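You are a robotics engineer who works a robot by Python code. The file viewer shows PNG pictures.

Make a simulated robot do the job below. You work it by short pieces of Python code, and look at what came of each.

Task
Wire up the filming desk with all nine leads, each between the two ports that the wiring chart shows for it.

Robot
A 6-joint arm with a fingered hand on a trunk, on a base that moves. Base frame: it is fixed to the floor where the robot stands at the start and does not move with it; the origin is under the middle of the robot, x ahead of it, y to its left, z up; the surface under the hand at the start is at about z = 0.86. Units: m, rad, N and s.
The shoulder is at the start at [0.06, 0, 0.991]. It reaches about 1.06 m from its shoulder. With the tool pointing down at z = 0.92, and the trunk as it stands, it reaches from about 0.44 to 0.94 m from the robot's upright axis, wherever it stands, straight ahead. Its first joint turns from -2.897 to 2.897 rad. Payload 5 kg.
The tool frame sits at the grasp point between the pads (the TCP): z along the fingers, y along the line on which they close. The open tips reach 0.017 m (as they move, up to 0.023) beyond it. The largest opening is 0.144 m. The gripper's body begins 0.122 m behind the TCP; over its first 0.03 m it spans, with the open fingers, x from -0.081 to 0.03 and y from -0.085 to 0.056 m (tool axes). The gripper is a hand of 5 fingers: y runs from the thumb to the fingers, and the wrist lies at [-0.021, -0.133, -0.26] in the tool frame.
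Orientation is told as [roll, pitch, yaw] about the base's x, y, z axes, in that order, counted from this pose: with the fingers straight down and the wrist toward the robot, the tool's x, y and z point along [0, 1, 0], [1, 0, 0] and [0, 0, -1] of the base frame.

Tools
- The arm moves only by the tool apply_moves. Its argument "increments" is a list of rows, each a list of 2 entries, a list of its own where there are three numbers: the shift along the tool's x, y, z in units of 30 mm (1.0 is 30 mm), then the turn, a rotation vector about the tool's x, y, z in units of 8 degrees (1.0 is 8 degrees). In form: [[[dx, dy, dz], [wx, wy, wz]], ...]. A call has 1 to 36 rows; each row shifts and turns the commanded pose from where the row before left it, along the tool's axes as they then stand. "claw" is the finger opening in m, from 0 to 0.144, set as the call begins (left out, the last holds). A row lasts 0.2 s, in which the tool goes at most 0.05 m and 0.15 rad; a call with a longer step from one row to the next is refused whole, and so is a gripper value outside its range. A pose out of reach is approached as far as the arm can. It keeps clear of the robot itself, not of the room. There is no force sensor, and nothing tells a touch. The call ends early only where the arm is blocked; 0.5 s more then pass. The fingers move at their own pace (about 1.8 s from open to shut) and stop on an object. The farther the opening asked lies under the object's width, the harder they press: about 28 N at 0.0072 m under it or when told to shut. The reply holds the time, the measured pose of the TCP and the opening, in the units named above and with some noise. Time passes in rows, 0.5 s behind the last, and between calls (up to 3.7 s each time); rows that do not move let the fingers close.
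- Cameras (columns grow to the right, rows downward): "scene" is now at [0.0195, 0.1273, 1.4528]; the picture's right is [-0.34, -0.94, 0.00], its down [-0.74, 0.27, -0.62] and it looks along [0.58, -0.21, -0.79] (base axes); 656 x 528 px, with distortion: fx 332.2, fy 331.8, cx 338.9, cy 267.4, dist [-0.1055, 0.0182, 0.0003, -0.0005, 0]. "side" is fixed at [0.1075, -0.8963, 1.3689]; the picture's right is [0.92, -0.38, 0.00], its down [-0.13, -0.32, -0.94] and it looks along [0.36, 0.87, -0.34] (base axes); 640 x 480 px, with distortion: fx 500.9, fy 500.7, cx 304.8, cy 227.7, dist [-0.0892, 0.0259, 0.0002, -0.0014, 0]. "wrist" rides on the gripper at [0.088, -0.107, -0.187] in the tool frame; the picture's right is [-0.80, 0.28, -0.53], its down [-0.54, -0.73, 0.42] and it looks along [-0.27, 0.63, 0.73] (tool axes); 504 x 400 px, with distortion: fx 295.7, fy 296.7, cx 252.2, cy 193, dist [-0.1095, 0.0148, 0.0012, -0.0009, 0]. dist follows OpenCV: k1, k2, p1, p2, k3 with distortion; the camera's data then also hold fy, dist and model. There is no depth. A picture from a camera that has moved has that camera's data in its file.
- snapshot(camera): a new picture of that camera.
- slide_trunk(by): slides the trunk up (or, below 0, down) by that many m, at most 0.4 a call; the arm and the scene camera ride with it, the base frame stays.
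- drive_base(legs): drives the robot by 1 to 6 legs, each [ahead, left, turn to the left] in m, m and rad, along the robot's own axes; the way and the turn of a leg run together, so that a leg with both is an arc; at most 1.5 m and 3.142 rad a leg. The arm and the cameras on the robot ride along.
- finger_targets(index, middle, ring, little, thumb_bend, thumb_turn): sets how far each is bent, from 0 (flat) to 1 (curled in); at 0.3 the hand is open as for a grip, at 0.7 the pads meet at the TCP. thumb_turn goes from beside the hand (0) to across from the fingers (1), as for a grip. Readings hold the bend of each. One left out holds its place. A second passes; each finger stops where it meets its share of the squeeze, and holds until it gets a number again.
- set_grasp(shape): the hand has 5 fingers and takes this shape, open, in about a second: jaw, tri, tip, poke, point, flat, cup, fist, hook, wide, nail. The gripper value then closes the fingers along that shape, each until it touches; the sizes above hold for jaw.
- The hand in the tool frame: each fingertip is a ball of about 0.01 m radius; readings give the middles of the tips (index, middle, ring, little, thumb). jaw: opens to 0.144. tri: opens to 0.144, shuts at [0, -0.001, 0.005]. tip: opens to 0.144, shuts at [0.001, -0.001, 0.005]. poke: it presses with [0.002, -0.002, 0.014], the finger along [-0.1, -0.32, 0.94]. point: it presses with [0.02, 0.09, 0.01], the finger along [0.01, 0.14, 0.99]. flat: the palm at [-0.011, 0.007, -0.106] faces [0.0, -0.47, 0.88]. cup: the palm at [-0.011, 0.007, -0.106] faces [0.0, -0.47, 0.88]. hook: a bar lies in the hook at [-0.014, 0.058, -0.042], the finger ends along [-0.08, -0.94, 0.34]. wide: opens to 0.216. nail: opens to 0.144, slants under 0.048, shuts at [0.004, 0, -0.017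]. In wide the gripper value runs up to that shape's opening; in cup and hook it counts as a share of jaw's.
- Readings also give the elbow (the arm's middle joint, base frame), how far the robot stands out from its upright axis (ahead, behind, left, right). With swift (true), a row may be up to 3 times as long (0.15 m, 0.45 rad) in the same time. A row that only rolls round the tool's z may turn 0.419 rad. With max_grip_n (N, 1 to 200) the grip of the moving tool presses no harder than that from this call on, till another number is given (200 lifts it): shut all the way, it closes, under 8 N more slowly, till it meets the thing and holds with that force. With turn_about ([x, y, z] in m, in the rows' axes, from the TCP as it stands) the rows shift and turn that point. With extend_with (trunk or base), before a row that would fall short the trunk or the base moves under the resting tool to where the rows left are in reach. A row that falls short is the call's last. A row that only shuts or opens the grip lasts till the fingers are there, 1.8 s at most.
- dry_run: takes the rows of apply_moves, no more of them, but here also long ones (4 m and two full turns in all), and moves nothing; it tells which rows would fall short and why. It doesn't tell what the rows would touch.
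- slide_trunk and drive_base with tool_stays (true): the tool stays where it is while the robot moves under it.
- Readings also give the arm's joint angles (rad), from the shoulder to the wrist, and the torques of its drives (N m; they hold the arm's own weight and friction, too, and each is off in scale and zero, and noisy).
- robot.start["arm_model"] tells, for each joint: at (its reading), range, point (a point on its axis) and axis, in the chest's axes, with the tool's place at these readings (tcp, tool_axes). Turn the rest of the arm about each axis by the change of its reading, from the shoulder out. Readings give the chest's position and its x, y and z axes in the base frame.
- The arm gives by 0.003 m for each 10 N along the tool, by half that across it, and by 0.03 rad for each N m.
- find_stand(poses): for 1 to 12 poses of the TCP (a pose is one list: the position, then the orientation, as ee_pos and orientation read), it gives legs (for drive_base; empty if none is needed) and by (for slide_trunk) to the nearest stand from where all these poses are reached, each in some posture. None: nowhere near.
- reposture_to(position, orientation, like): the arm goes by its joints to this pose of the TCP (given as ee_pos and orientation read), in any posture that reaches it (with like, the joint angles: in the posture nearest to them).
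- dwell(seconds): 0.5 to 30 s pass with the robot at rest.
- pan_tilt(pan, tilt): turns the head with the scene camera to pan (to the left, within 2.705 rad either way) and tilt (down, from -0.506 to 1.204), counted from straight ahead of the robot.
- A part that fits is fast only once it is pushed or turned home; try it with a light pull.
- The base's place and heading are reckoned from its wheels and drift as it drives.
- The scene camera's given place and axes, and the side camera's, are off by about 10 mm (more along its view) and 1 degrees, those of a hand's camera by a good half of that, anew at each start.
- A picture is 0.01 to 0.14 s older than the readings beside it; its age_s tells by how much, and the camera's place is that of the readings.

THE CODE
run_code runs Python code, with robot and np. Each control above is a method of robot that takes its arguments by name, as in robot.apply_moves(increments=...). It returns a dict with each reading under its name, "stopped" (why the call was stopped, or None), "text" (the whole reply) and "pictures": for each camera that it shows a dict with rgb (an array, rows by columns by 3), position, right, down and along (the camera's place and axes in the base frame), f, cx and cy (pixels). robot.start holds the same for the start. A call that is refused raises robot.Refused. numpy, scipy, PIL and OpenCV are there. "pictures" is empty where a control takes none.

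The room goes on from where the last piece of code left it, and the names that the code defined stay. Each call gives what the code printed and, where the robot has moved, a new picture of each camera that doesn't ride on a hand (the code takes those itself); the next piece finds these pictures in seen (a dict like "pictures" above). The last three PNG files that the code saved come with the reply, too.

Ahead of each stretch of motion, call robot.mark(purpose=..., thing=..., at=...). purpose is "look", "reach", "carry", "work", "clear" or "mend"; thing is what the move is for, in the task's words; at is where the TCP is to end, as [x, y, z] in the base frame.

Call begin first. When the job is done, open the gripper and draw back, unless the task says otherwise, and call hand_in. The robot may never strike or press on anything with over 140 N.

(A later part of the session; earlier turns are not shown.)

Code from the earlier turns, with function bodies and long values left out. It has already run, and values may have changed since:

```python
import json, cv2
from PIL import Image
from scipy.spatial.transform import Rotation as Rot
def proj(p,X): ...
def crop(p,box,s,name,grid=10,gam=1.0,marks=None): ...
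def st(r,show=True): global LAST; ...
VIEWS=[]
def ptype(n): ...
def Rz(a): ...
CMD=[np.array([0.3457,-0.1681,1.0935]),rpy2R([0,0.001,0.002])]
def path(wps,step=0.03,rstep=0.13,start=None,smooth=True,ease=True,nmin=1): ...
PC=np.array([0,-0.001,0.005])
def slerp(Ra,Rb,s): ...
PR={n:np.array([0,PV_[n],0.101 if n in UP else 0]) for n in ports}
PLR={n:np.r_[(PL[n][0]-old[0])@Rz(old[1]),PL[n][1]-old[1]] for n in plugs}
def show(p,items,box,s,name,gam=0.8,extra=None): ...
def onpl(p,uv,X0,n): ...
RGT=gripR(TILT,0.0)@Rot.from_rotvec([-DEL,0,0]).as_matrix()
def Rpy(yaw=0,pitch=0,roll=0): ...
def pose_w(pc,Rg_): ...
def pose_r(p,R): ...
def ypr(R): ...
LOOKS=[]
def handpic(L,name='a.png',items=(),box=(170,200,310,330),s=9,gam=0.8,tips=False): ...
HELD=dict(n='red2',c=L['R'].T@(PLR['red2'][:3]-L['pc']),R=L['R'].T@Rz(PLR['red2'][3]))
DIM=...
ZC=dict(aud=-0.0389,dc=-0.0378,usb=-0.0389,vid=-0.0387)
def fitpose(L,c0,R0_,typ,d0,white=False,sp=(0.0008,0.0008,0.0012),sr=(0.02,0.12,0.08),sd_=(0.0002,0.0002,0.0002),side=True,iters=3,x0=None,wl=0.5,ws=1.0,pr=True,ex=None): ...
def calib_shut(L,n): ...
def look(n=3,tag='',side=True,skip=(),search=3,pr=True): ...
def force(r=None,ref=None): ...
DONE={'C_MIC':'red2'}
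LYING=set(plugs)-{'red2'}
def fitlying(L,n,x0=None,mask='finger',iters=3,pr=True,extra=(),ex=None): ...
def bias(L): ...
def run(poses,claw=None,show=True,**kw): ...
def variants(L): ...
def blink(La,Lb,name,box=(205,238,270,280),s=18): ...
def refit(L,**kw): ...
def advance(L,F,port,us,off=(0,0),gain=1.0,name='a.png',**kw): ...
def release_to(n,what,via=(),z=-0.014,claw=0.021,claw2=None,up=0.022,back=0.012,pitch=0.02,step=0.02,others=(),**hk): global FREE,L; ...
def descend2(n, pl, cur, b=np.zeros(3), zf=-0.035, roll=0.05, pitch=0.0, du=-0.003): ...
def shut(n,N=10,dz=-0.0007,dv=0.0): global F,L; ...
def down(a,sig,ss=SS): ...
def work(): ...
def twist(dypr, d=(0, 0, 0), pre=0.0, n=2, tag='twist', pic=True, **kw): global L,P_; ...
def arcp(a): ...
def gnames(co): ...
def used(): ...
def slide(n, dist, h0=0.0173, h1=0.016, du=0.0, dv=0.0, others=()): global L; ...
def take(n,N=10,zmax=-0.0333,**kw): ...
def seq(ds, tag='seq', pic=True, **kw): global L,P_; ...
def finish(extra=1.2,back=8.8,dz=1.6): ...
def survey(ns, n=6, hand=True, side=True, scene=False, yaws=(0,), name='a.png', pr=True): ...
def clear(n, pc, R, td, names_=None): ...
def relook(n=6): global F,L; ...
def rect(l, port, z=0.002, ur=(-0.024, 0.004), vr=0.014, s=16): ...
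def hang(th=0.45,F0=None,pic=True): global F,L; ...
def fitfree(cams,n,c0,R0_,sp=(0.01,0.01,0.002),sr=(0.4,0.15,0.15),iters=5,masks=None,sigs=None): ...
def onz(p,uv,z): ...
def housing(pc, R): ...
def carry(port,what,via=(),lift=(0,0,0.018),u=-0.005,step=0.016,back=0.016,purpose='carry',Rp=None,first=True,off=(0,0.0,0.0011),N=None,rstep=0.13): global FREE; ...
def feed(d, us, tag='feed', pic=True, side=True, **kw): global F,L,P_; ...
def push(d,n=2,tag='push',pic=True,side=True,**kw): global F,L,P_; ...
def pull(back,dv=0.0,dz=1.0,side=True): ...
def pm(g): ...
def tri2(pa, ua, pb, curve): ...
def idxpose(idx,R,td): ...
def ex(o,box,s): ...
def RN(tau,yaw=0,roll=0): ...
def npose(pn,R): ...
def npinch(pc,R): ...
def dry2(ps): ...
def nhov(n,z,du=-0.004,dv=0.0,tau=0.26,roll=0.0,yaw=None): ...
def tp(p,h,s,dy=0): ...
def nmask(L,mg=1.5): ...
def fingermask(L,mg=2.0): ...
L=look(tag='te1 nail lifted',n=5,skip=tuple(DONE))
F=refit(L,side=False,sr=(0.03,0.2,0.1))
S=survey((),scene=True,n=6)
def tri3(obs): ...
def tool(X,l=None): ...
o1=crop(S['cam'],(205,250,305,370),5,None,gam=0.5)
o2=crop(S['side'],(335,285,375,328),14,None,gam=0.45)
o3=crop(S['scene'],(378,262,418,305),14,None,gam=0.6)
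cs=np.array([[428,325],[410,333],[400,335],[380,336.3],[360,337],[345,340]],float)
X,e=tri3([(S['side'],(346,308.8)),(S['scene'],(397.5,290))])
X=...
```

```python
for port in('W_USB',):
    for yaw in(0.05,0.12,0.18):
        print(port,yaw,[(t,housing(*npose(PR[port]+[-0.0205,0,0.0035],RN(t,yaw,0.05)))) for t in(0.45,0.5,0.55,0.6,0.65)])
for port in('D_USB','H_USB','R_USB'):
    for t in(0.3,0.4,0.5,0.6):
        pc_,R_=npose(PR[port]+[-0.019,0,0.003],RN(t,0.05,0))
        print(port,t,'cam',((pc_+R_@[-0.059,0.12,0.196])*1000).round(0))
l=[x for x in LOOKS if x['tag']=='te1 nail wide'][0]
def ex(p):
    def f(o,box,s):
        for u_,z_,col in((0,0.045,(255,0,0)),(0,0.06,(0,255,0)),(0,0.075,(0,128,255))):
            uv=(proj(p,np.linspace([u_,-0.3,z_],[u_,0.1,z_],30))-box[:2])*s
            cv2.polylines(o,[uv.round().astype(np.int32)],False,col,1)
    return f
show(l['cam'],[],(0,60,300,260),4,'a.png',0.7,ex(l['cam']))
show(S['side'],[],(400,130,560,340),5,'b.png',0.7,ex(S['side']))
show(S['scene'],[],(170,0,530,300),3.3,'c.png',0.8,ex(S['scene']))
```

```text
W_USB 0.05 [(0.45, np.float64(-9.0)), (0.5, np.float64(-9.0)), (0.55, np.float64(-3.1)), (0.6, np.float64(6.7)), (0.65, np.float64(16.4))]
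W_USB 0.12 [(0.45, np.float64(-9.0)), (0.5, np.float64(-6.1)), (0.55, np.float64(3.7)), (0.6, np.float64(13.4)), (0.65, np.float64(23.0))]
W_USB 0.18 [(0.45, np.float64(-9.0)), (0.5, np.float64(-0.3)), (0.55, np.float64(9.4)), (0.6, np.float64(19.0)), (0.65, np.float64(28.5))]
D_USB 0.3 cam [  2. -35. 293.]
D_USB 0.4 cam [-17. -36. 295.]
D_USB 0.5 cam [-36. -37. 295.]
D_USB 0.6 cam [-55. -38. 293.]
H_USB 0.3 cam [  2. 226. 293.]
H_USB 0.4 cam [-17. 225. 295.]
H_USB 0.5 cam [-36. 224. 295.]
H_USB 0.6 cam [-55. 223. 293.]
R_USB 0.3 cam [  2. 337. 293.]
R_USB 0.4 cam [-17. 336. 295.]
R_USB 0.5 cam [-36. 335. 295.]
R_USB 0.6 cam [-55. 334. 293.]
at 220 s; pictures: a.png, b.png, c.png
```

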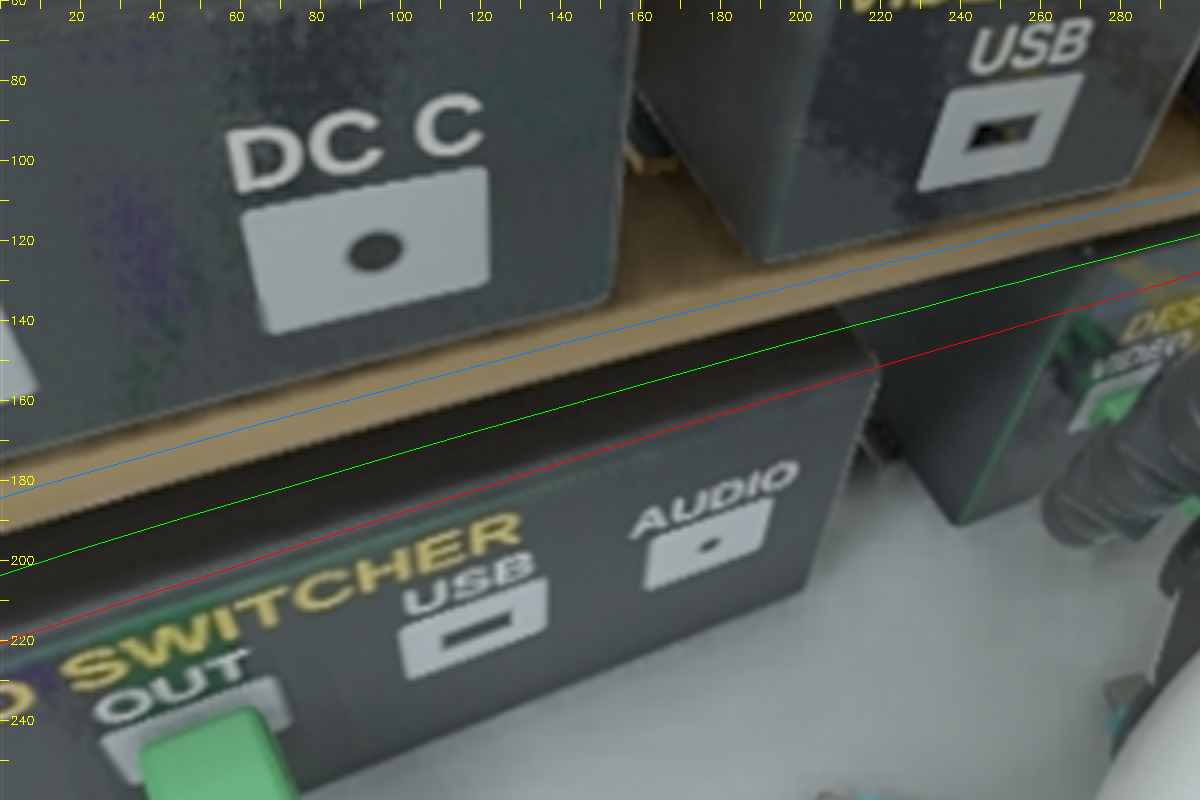

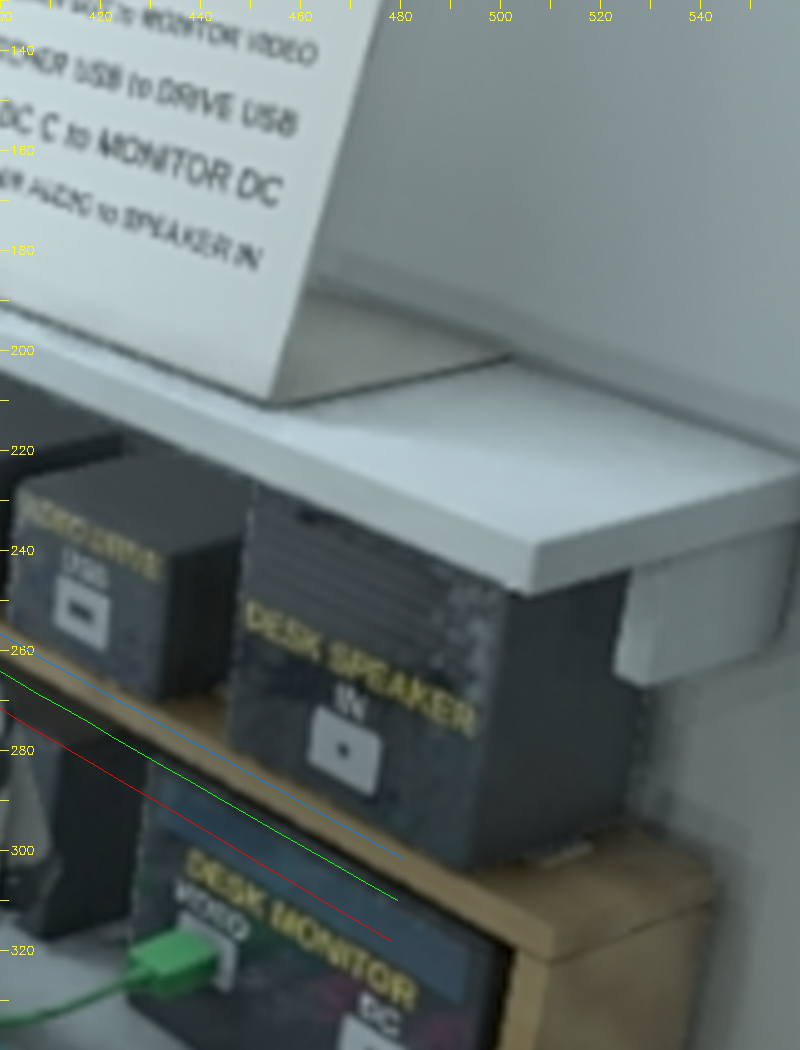

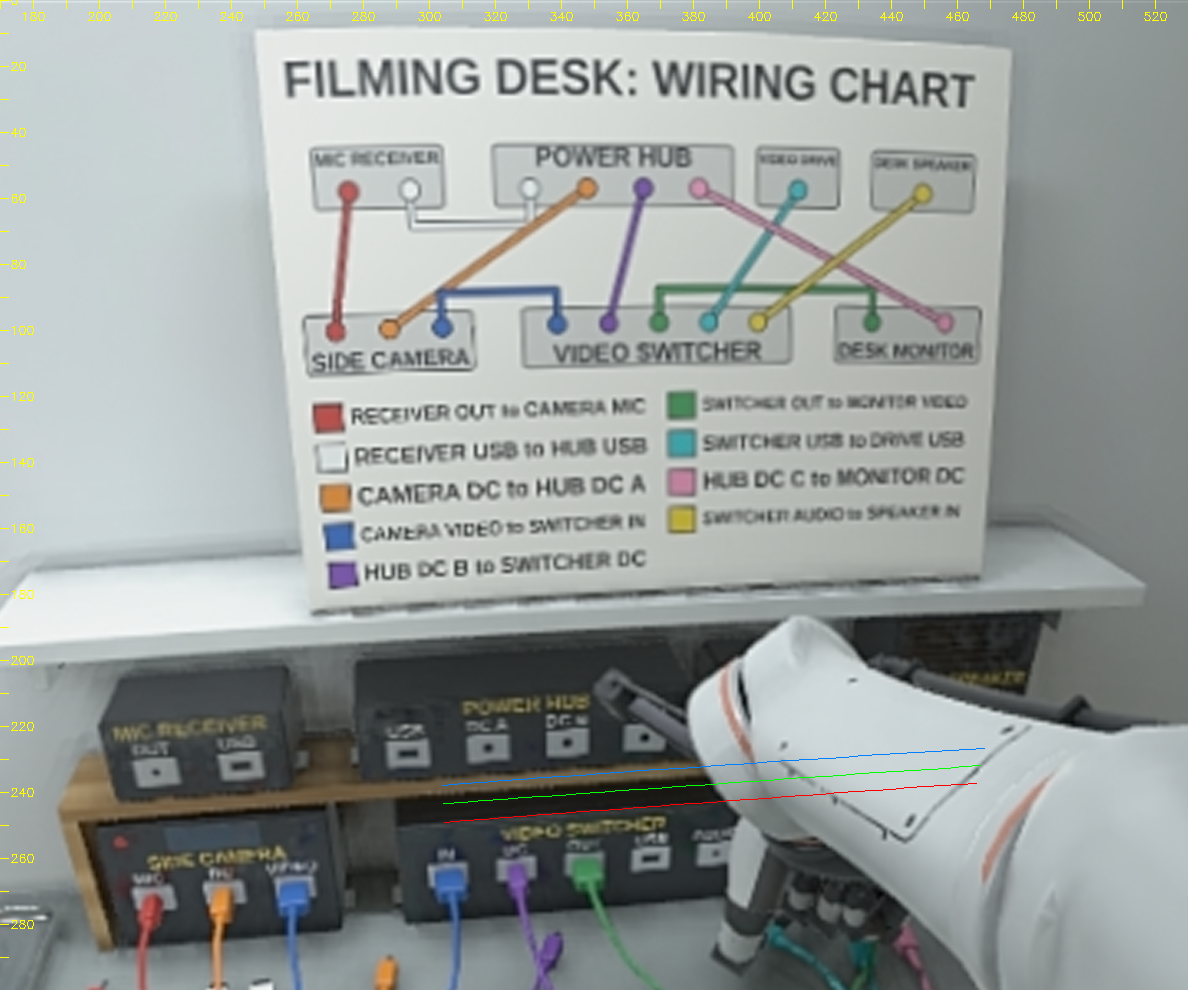

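```python
cp,cR=pose_r(*CMD)
robot.mark(purpose='mend',thing='grip the teal plug nearer its rear',at=pose_w(cp+[0,0,-0.019],cR)[0].tolist())
run([pose_w(cp+[0,0,-z],cR) for z in(0.004,0.011,0.0165,0.0185)],show=False)
PLR['te1']=np.r_[F['c'][:2],ZC['usb'],ypr(F['R'])[0]]
H=nhov('te1',-0.0350,du=-0.0084,dv=0.0012,tau=0.24,yaw=None);y=PLR['te1'][3]+0.115;H=npose(npinch(*H)+[0,0.0012,0],RN(0.24,y))
c2_,R2_=pose_r(*CMD)
run([pose_w(c2_,R2_),pose_w(c2_*0.4+H[0]*0.6,slerp(R2_,H[1],0.6)),pose_w(*H),pose_w(H[0]+[0,0,-0.0018],H[1])],claw=0.0225,max_grip_n=20,show=False)
L=look(tag='te1 nail open',n=5,skip=tuple(DONE));print(force(),LAST['gripper_width'],(L['tips']*1000).round(1).tolist(),npinch(L['pc'],L['R'])*1000)
PLR['te1']=fitlying(L,'te1')
print('tips in plug frame',(((L['tips']-PLR['te1'][:3])@Rz(PLR['te1'][3]))*1000).round(1).tolist())
handpic(L,'a.png',items=[(PLR['te1'][:3],Rz(PLR['te1'][3]),'usb')],box=(195,190,315,320),s=8,tips=True,gam=0.6)
```

```text
look te1 nail open 3 ports; pinch [ -78.  -118.2  -58.2] ypr [0.832 0.476 0.084] | vs cmd [ 0.  -1.5  1.2] [ 0.006  0.001 -0.003] tipdist 43.4
[ 1.   0.7 -5. ] 0.0231 [[-63.8, -135.9, -37.7], [-94.3, -105.1, -34.9]] [ -80.4415 -119.1426  -35.6067]
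lying te1 [ -71.7 -114.2  -38.9] 0.698 moved [1.36 0.54 0.04] cost/n 1.8
tips in plug frame [[-7.9, -21.7, 1.2], [-11.5, 21.4, 4.0]]
at 223 s; pictures: scene, side, a.png
```

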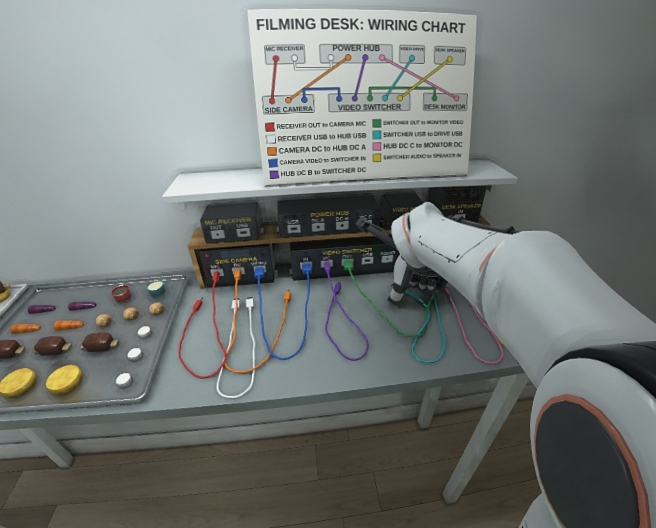

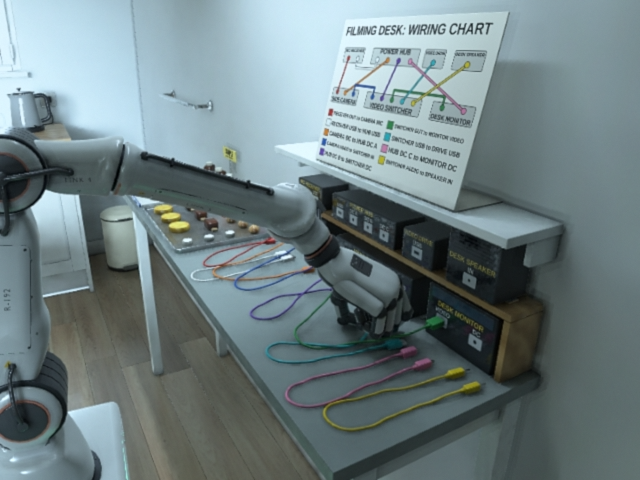

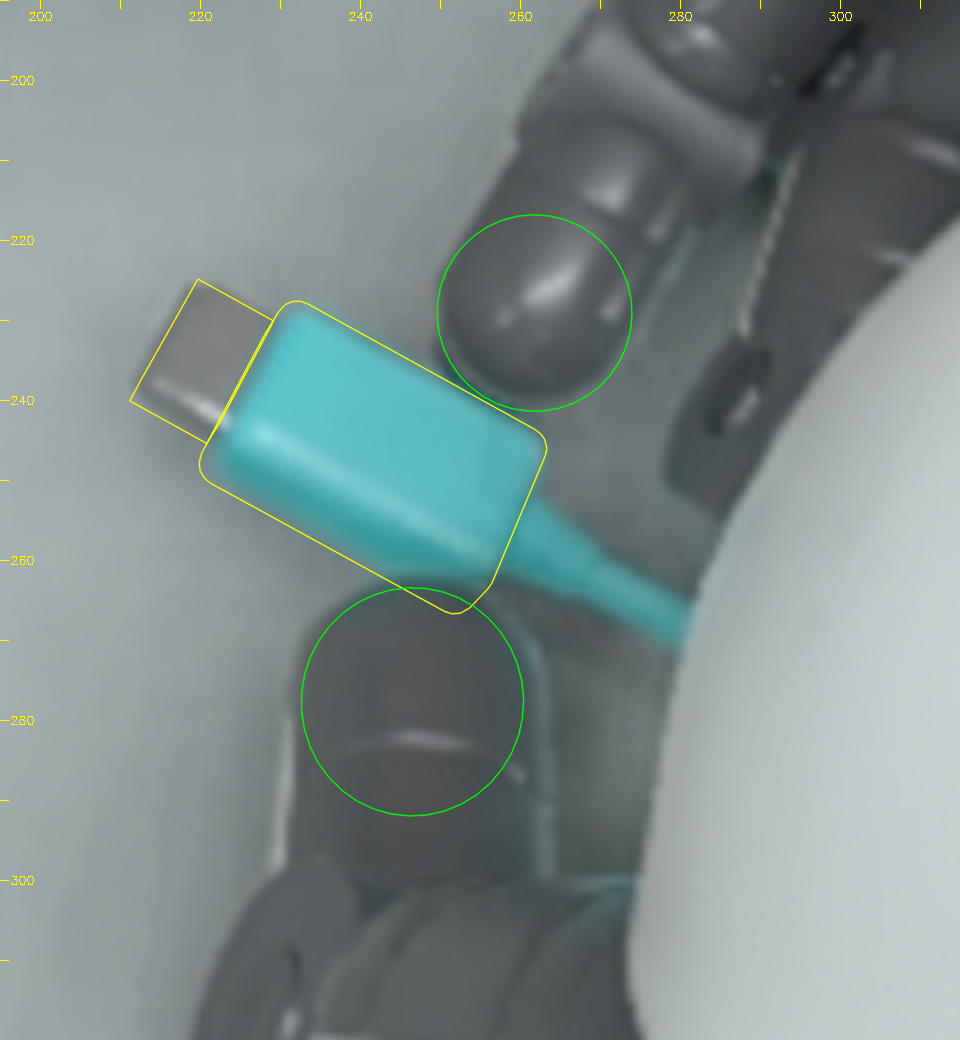

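```python
cp,cR=pose_r(*CMD);pn=npinch(cp,cR);y=PLR['te1'][3]
H=npose(pn+Rz(y)@[0.0013,0,0.0004],Rz(0.04)@cR)
run([pose_w(*H)]*2,claw=0.0,max_grip_n=6,show=False)
L=look(tag='te1 nail shut',n=5,skip=tuple(DONE));print(force(),LAST['gripper_width'],(L['tips']*1000).round(1).tolist(),npinch(L['pc'],L['R'])*1000)
F=calib_shut(L,'te1');print('tips in plug frame',((L['tips']-F['c'])@F['R']*1000).round(1).tolist())
handpic(L,'a.png',items=[(F['c'],F['R'],'usb')],box=(195,190,315,320),s=8,tips=True,gam=0.6)
```

```text
look te1 nail shut 3 ports; pinch [ -76.7 -116.9  -58.2] ypr [0.868 0.476 0.086] | vs cmd [ 0.4 -1.2  0.8] [ 0.001  0.002 -0.002] tipdist 35.4
[ 3.2  1.  -4.1] 0.0133 [[-65.0, -129.0, -37.2], [-91.9, -106.0, -35.1]] [ -79.0455 -117.9371  -35.6216]
fit c [ -72.3 -111.9  -38.9] ypr [0.762 0.    0.003] TIP [-56.5 -96.8 -38.9] d [-0.5  2.2  0. ] [0.064 0.    0.003] [-0.5 -1.1 -0.1] cost 53.9 sd [0.13 0.14 0.05 0.01 0.   0.03]
in hand [-2.9  1.7 20.1] [-0.075 -0.482 -0.039]
tips in plug frame [[-6.5, -17.4, 1.8], [-10.1, 17.7, 3.8]]
at 224 s; pictures: scene, side, a.png
```

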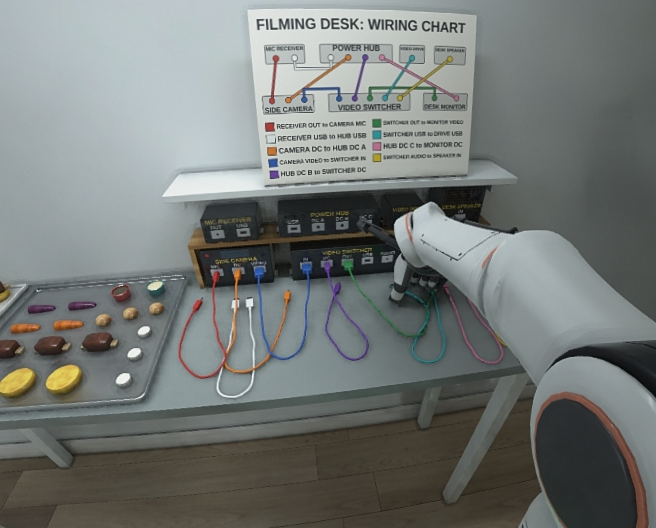

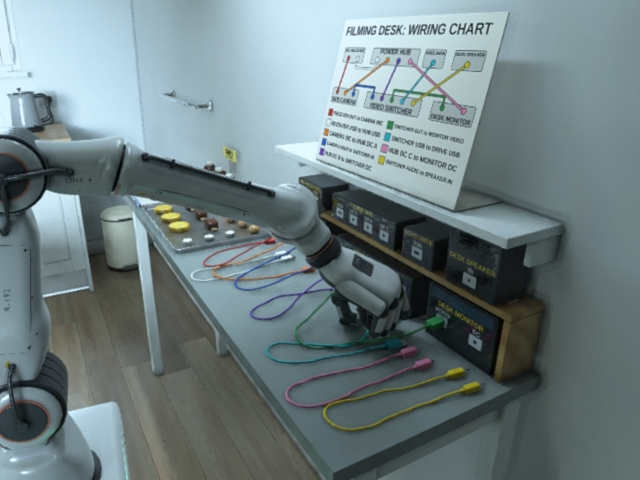

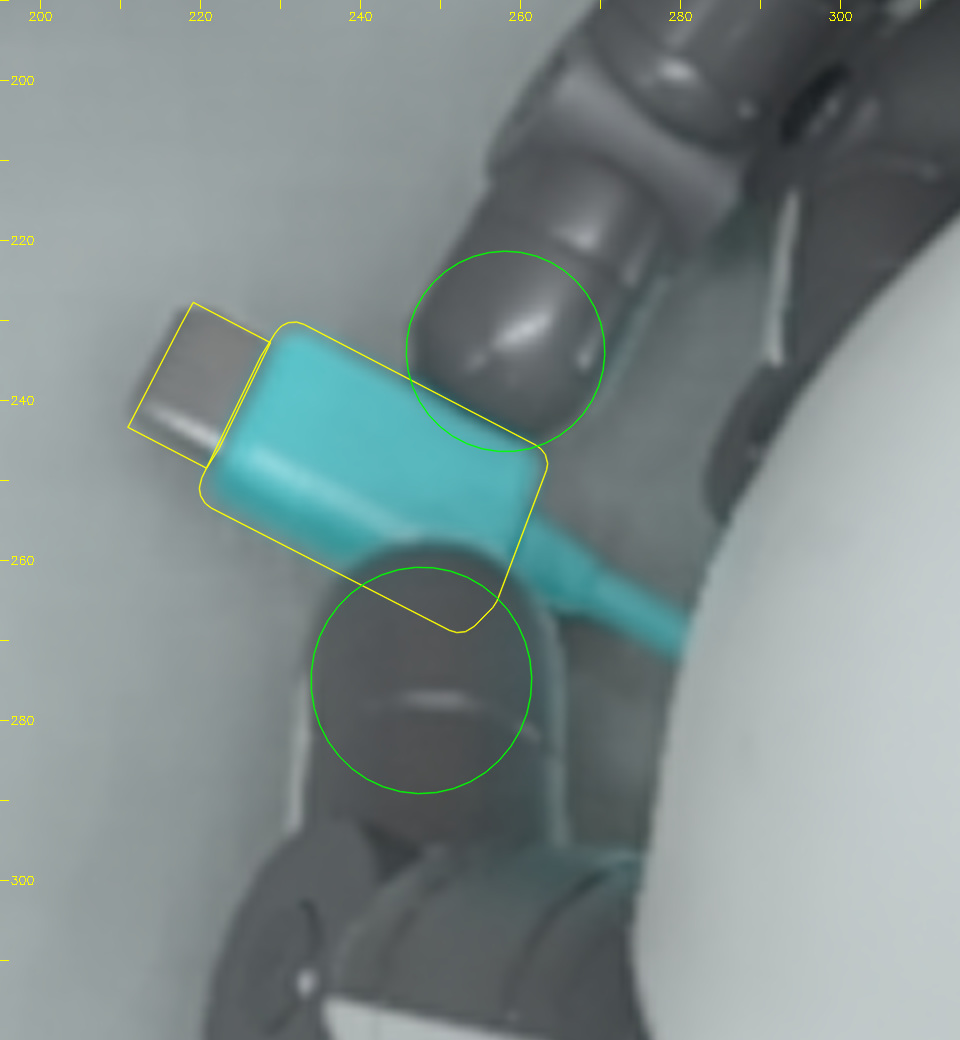

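```python
def pivoted(a,l=None):
    # the plug's pose in the hand after it has turned by a (nose down) about the line through the fingertips
    l=L if l is None else l;T=(l['tips']-l['pc'])@l['R'];ax=(T[1]-T[0])/np.linalg.norm(T[1]-T[0]);o=T.mean(0)+l['R'].T@(l['R']@HELD['R']@[0,0,-0.001])
    Q=Rot.from_rotvec(ax*a).as_matrix();return o+Q@(HELD['c']-o),Q@HELD['R']
c1,R1=pivoted(0.37);Rh=Rpy(-0.015,0,0)@R1.T;print('hand at the port',ypr(Rh).round(3),'tool',ypr(Rh@RGT@np.diag([1,-1,-1])).round(3))
pcP=PR['W_USB']-np.array([0.0139,0,0])-Rh@c1;print('camera gap at home',housing(pcP+[0.0025,0,0],Rh))
tp_=HELD['c']+HELD['R']@[0.0219,0,0.00225]
pH=np.array([-0.007,-0.082,0.061])-Rh@tp_
cp,cR=pose_r(*CMD);pn=npinch(cp,cR);nH=npinch(pH,Rh);print(pn*1000,nH*1000)
W=[npose(pn+[0,0,0.02],slerp(cR,Rh,0.06)),npose([-0.062,-0.098,0.02],slerp(cR,Rh,0.6)),npose(nH-[0.010,0,0.003],Rh),(pH,Rh)]
ps=[pose_w(cp+[0,0,0.004],cR)];ps+=path([pose_w(*w) for w in W],step=0.016,rstep=0.11,start=ps[0])
print(len(ps),[housing(*pose_r(*p)) for p in ps]);dry2(ps)
```

```text
hand at the port [0.07  0.107 0.086] tool [ 0.001 -0.605  0.026]
camera gap at home 4.9
[ -79.4684 -116.8342  -36.4   ] [-36.2106 -80.4924  50.8694]
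13 [np.float64(87.8), np.float64(84.3), np.float64(80.4), np.float64(75.2), np.float64(69.4), np.float64(63.6), np.float64(57.6), np.float64(51.5), np.float64(46.3), np.float64(43.0), np.float64(41.5), np.float64(39.6), np.float64(36.2)]
every row is in reach
at 224 s; pictures: scene, side
```

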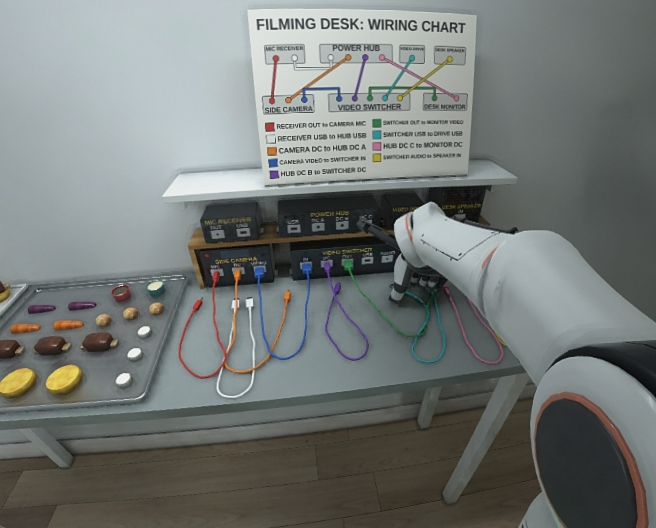

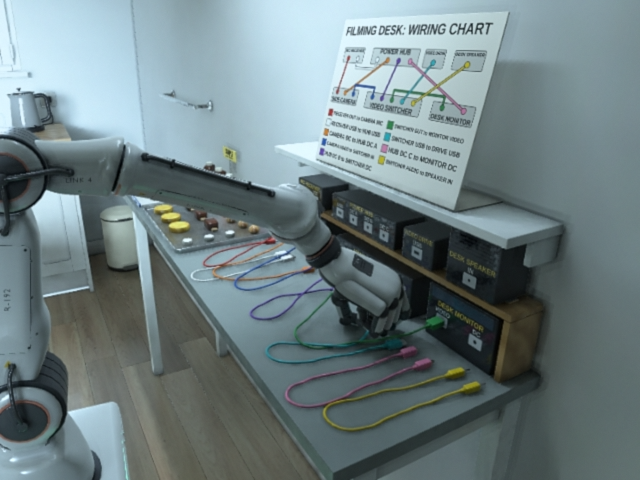

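```python
LYING.discard('te1');CUR=('te1','W_USB')
robot.mark(purpose='carry',thing='teal plug to the shelf lip, to level it in the pinch',at=ps[-1][0].tolist())
run(ps,show=False);FREE=LAST
L=look(tag='te1 at lip',n=6,skip=tuple(DONE));print(list(VIEWS[L['i']]['ob']),LAST['gripper_width'])
F=refit(L,side=False,sr=(0.03,0.2,0.06));print('in hand',(HELD['c']*1000).round(1),ypr(HELD['R']).round(3),'tips in plug frame',((L['tips']-F['c'])@F['R']*1000).round(1).tolist())
def lip(p):
    def f(o,box,s):
        for u_,z_,col in((0,0.045,(255,0,0)),(0,0.0685,(0,255,0)),(0,0.0805,(0,128,255))):
            uv=(proj(p,np.linspace([u_,-0.3,z_],[u_,0.1,z_],60))-box[:2])*s
            cv2.polylines(o,[uv.round().astype(np.int32)],False,col,1)
    return f
show(L['cam'],[(F['c'],F['R'],'usb')],(170,190,300,310),8,'a.png',0.6,lip(L['cam']))
c=proj(L['side'],F['c'])[0];show(L['side'],[(F['c'],F['R'],'usb')],(c[0]-50,c[1]-35,c[0]+50,c[1]+45),11,'b.png',0.6,lip(L['side']))
```

```text
look te1 at lip 1 ports; pinch [-25.5 -81.1  29.4] ypr [0.075 0.108 0.088] | vs cmd [ 0.4 -0.2 -1.2] [0.005 0.001 0.002] tipdist 35.4
['S_IN'] 0.0122
fit c [-25.9 -81.1  49.4] ypr [-0.041 -0.357  0.014] TIP [ -5.5 -82.   57. ] d [ 0.3  0.3 -0.4] [-0.001  0.009 -0.032] [-0.2 -0.  -0. ] cost 40.8 sd [0.25 0.25 0.52 0.02 0.03 0.04]
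in hand [-2.6  1.7 19.7] [-0.077 -0.473 -0.07 ] tips in plug frame [[-6.6, -17.6, 1.7], [-10.3, 17.5, 4.8]]
at 231 s; pictures: scene, side, a.png, b.png
```

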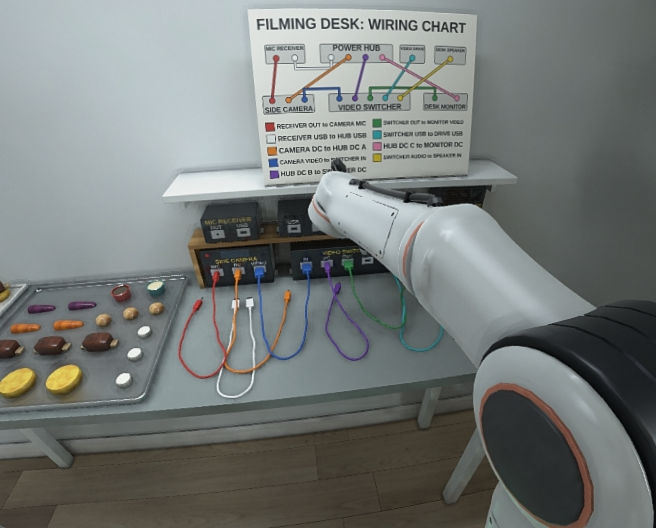

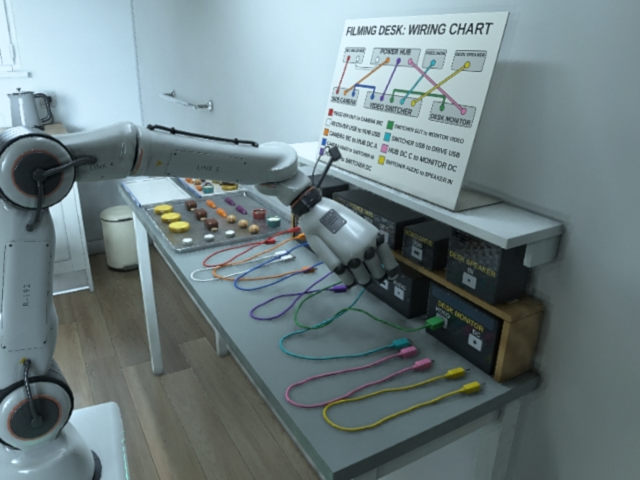

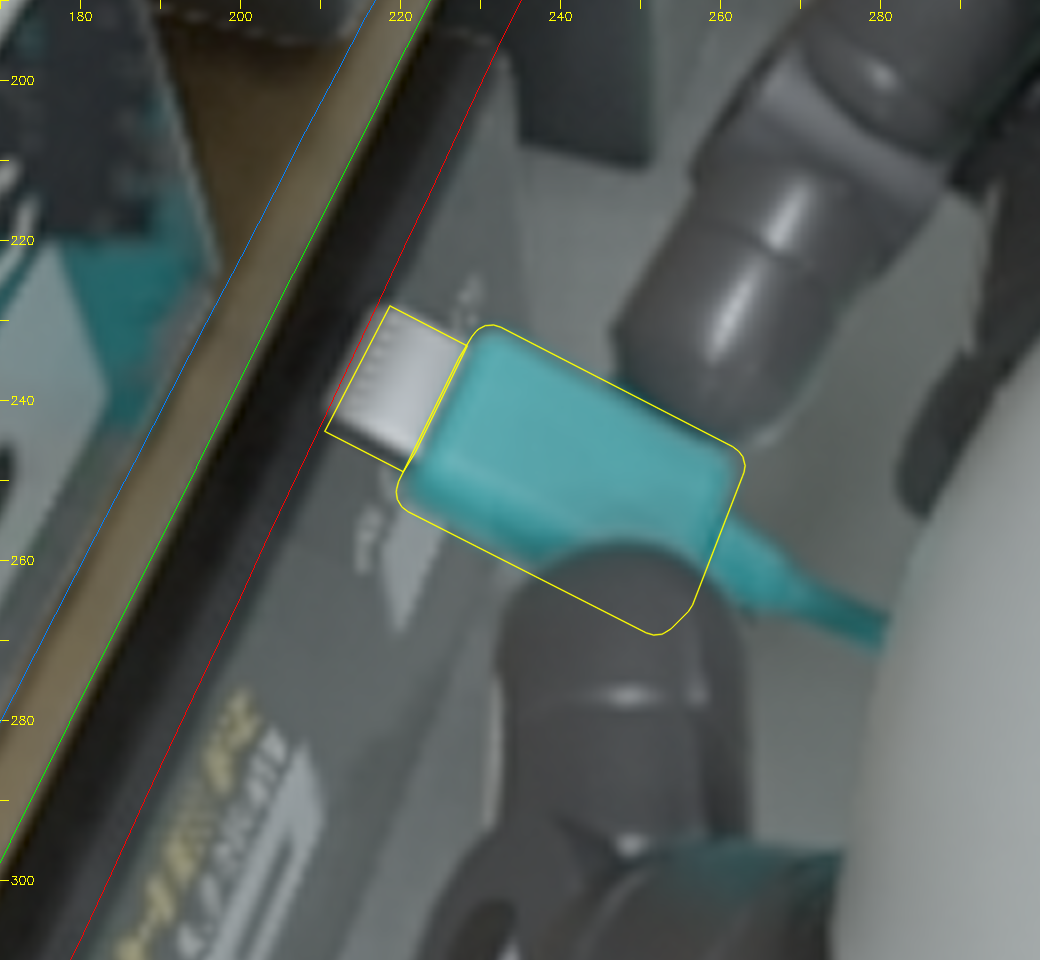

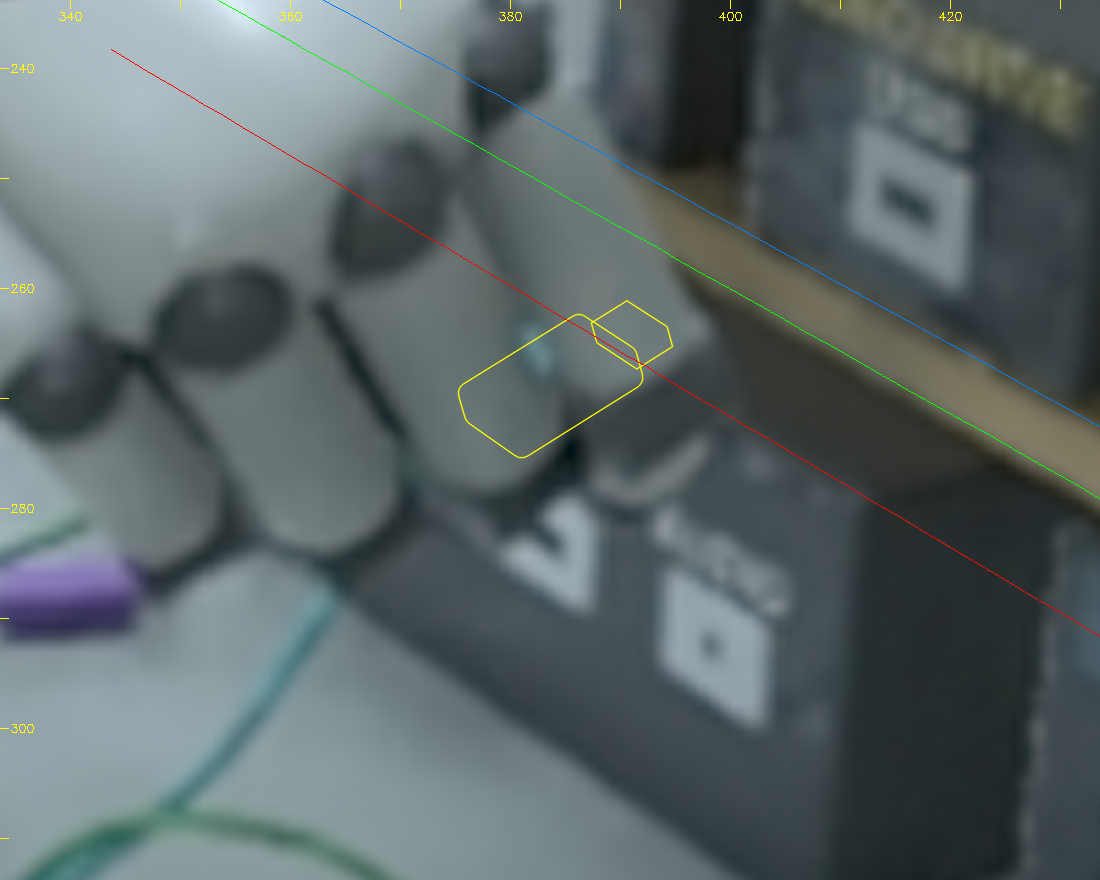

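```python
cp,cR=pose_r(*CMD)
robot.mark(purpose='work',thing='level the teal plug against the shelf lip',at=pose_w(cp+[0.0085,0,0.0205],cR)[0].tolist())
run([pose_w(cp+np.array([du,0,dz])/1000,cR) for du,dz in((3.5,1.5),(8,5),(9.2,9.5),(9,14),(8.6,18),(8.4,20.4))],show=False)
L=look(tag='te1 levelled',n=6,skip=tuple(DONE));print(force(),list(VIEWS[L['i']]['ob']),LAST['gripper_width'],(L['tips']*1000).round(1).tolist())
HELD['d'][3]=0.0088;DIM['usb']=[0.0278,0.0171,0.0087,0.0088,0.012,0.0045,0.007,0.0036,0.002]
c1,R1=pivoted(0.36,LOOKS[-2])
F=fitpose(L,L['pc']+L['R']@c1,L['R']@R1,'usb',HELD['d'],sp=(0.0012,0.0004,0.0012),sr=(0.04,0.2,0.06),side=False,wl=0.3,iters=4)
print('tips in plug frame',((L['tips']-F['c'])@F['R']*1000).round(1).tolist())
show(L['cam'],[(F['c'],F['R'],'usb')],(170,190,300,310),8,'a.png',0.6,lip(L['cam']))
```

```text
look te1 levelled 0 ports; pinch [-16.7 -80.5  49.6] ypr [0.073 0.108 0.089] | vs cmd [ 0.7  0.4 -1.5] [0.002 0.001 0.003] tipdist 25.3
[ 0.2 -0.2 -0. ] [] 0.0033 [[-23.9, -93.4, 67.9], [-27.0, -68.3, 69.9]]
fit c [-17.4 -80.4  66.7] ypr [-0.012  0.052 -0.036] TIP [  5.3 -80.7  65.5] d [ 0.2 -0.   0.3] [ 0.004  0.053 -0.008] [-0.  0.  0.] cost 30.7 sd [0.69 0.37 0.93 0.04 0.09 0.06]
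tips in plug frame [[-6.4, -13.0, 0.4], [-9.9, 11.9, 3.1]]
at 233 s; pictures: scene, side, a.png
```

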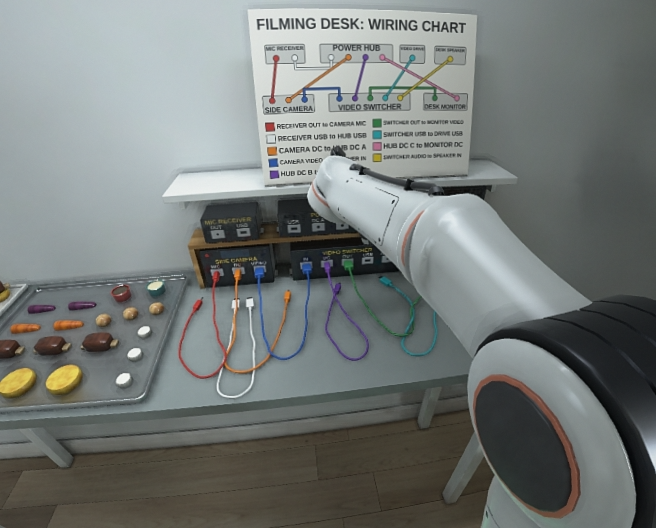

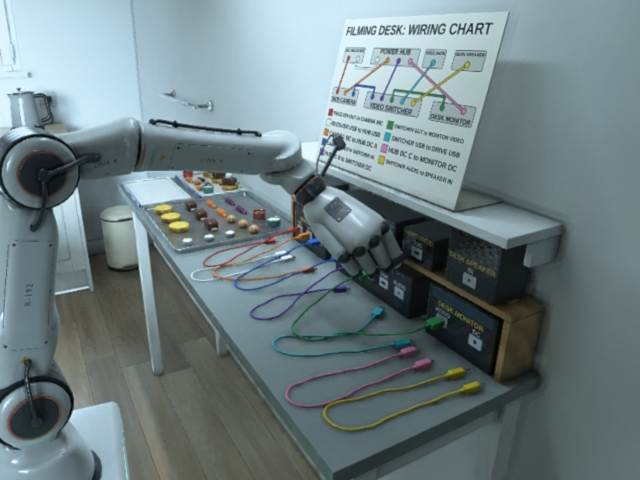

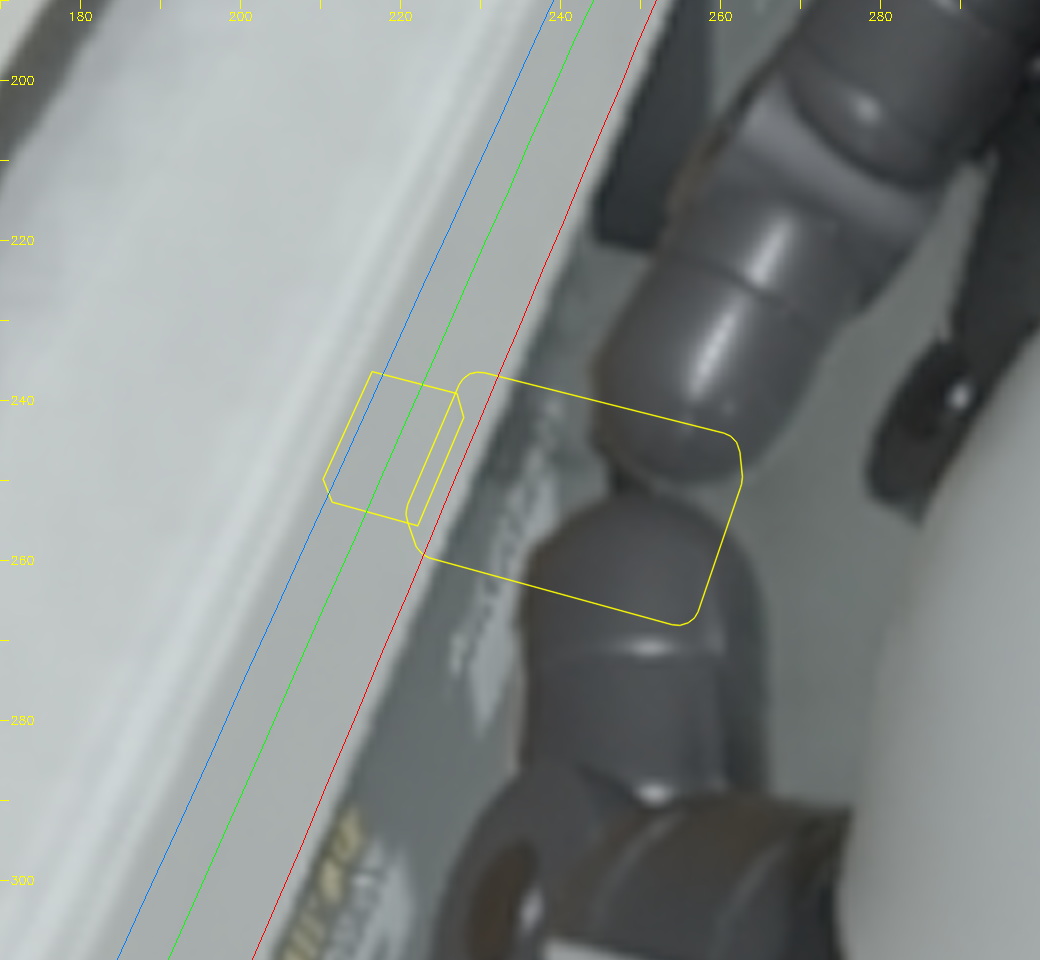

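```python
HELD.clear();LYING.add('te1')
S=survey((),scene=True,n=8)
x1,e=tri3([(S['side'],(377,312.5)),(S['scene'],(386,282))]);print(x1*1000,e)
c1,R1=fitfree([S['side'],S['scene']],'te1',np.r_[x1[:2],-0.0389],Rz(0.5),sp=(0.01,0.01,0.002),sr=(0.5,0.15,0.2),iters=7)
c2_,R2_=fitfree([S['side']],'te2',PLR['te2'][:3],Rz(PLR['te2'][3]),sp=(0.01,0.01,0.00005),sr=(0.4,0.002,0.002),iters=7)
its=[(c1,R1,'usb'),(c2_,R2_,'usb')]+[(PLR[k][:3],Rz(PLR[k][3]),ptype(k)) for k in('pi1','pi2')]
show(S['side'],its,(260,275,460,380),6,'a.png',0.65)
show(S['scene'],its,(335,245,465,365),8,'b.png',0.8)
show(S['cam'],its,(180,130,400,400),4,'c.png',0.7)
```

```text
[-42.2094 -89.436  -39.1838] [0.4, 0.3]
te1 c [-39.9 -88.2 -38.7] ypr [ 0.512 -0.012 -0.032] sd [0.86 0.71 0.57 0.03 0.03 0.09] cost/n 0.7
te2 c [ -66.6 -195.3  -38.9] ypr [-0.11 -0.   -0.  ] sd [0.74 0.8  0.05 0.04 0.   0.  ] cost/n 2.5
at 233 s; pictures: a.png, b.png, c.png
```

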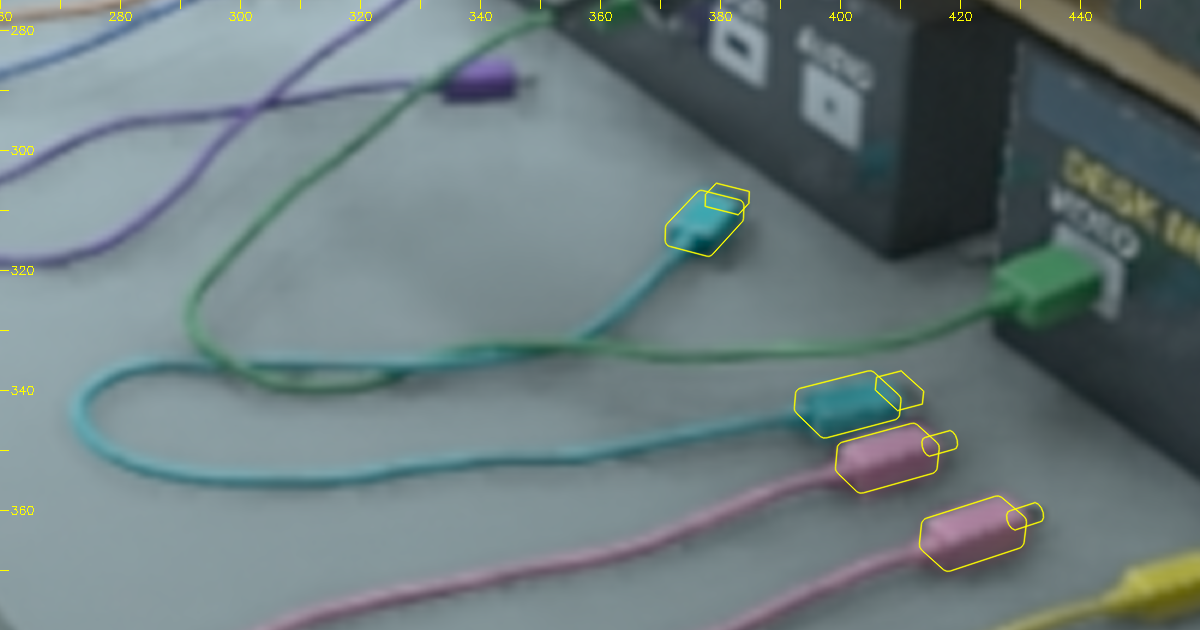

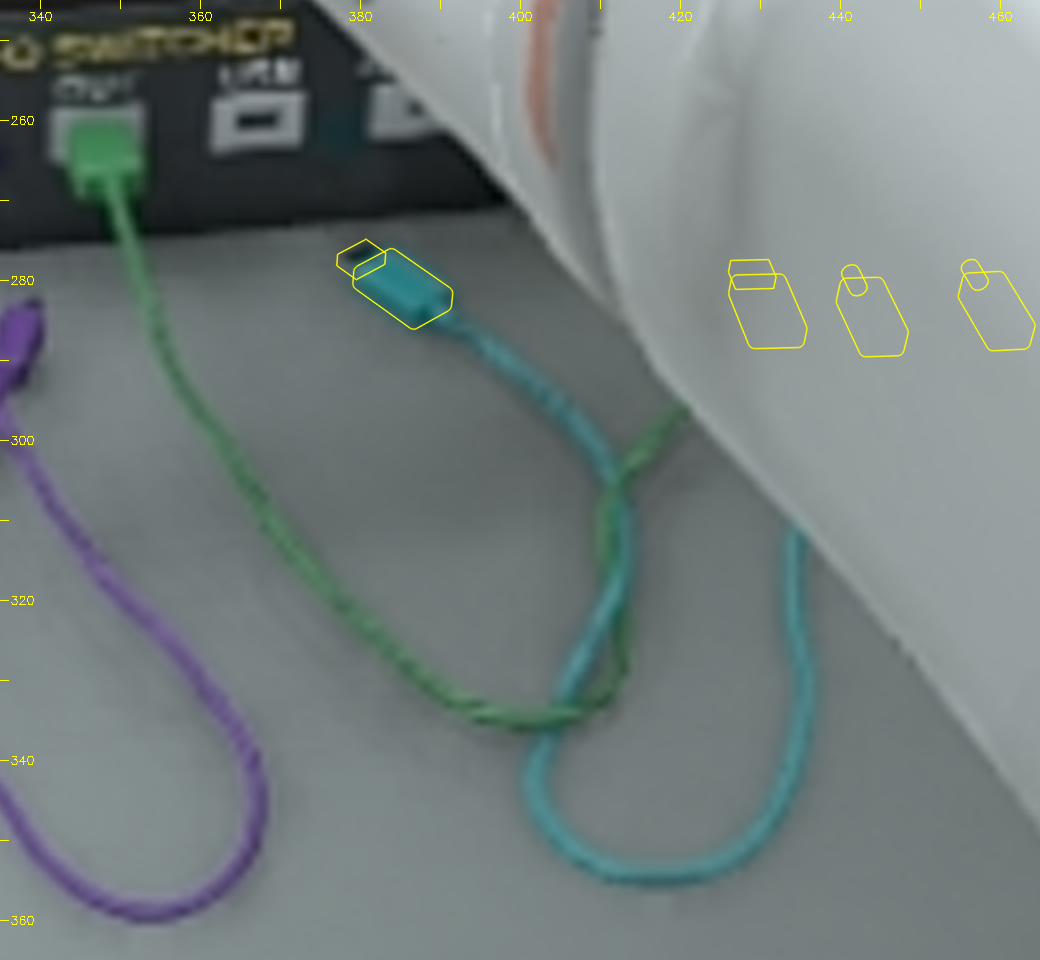

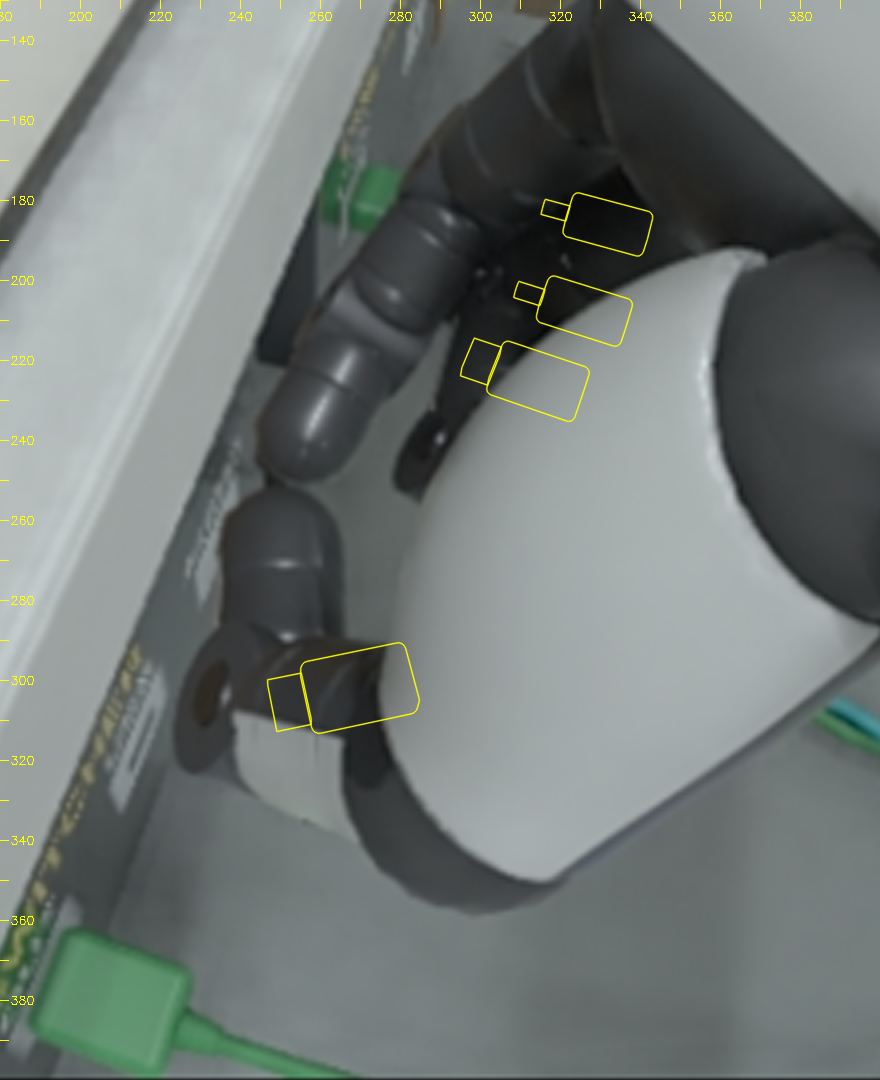

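```python
PLR['te1']=np.array([-0.0405,-0.0885,ZC['usb'],0.51]);PLR['te2']=np.array([-0.0666,-0.1953,ZC['usb'],-0.11])
def bytool(X,R,xt): return np.array(X)-R@RGT@(np.array(xt)-PC),R
IT=[-0.0005,0.0525,0.0055];Rs=Rpy(0.03,0.09,0.26)
cp,cR=pose_r(*CMD)
W=[bytool([-0.05,-0.150,0.045],slerp(cR,Rs,0.4),IT),bytool([-0.053,-0.188,0.0],Rs,IT),bytool([-0.051,-0.2035,-0.0205],Rs,IT)]
ps=path([pose_w(*w) for w in W],step=0.016)
for p in ps:
    pc_,R_=pose_r(*p);print(housing(pc_,R_),[((pc_+R_@RGT@(np.array(x)-PC))*1000).round(0).tolist() for x in(IT,[0,-0.053,0.0044])])
dry2(ps)
```

```text
54.3 [[-25.0, -138.0, 48.0], [-26.0, -33.0, 53.0]]
60.1 [[-35.0, -143.0, 47.0], [-35.0, -38.0, 54.0]]
67.1 [[-45.0, -148.0, 45.0], [-45.0, -43.0, 55.0]]
67.2 [[-50.0, -156.0, 38.0], [-49.0, -51.0, 50.0]]
61.4 [[-51.0, -166.0, 26.0], [-49.0, -61.0, 42.0]]
56.0 [[-52.0, -176.0, 15.0], [-49.0, -72.0, 33.0]]
51.5 [[-53.0, -185.0, 4.0], [-49.0, -81.0, 25.0]]
47.0 [[-52.0, -192.0, -5.0], [-48.0, -89.0, 16.0]]
43.4 [[-52.0, -198.0, -13.0], [-48.0, -95.0, 8.0]]
40.9 [[-51.0, -203.0, -21.0], [-47.0, -100.0, 1.0]]
every row is in reach
at 233 s; pictures: scene, side
```

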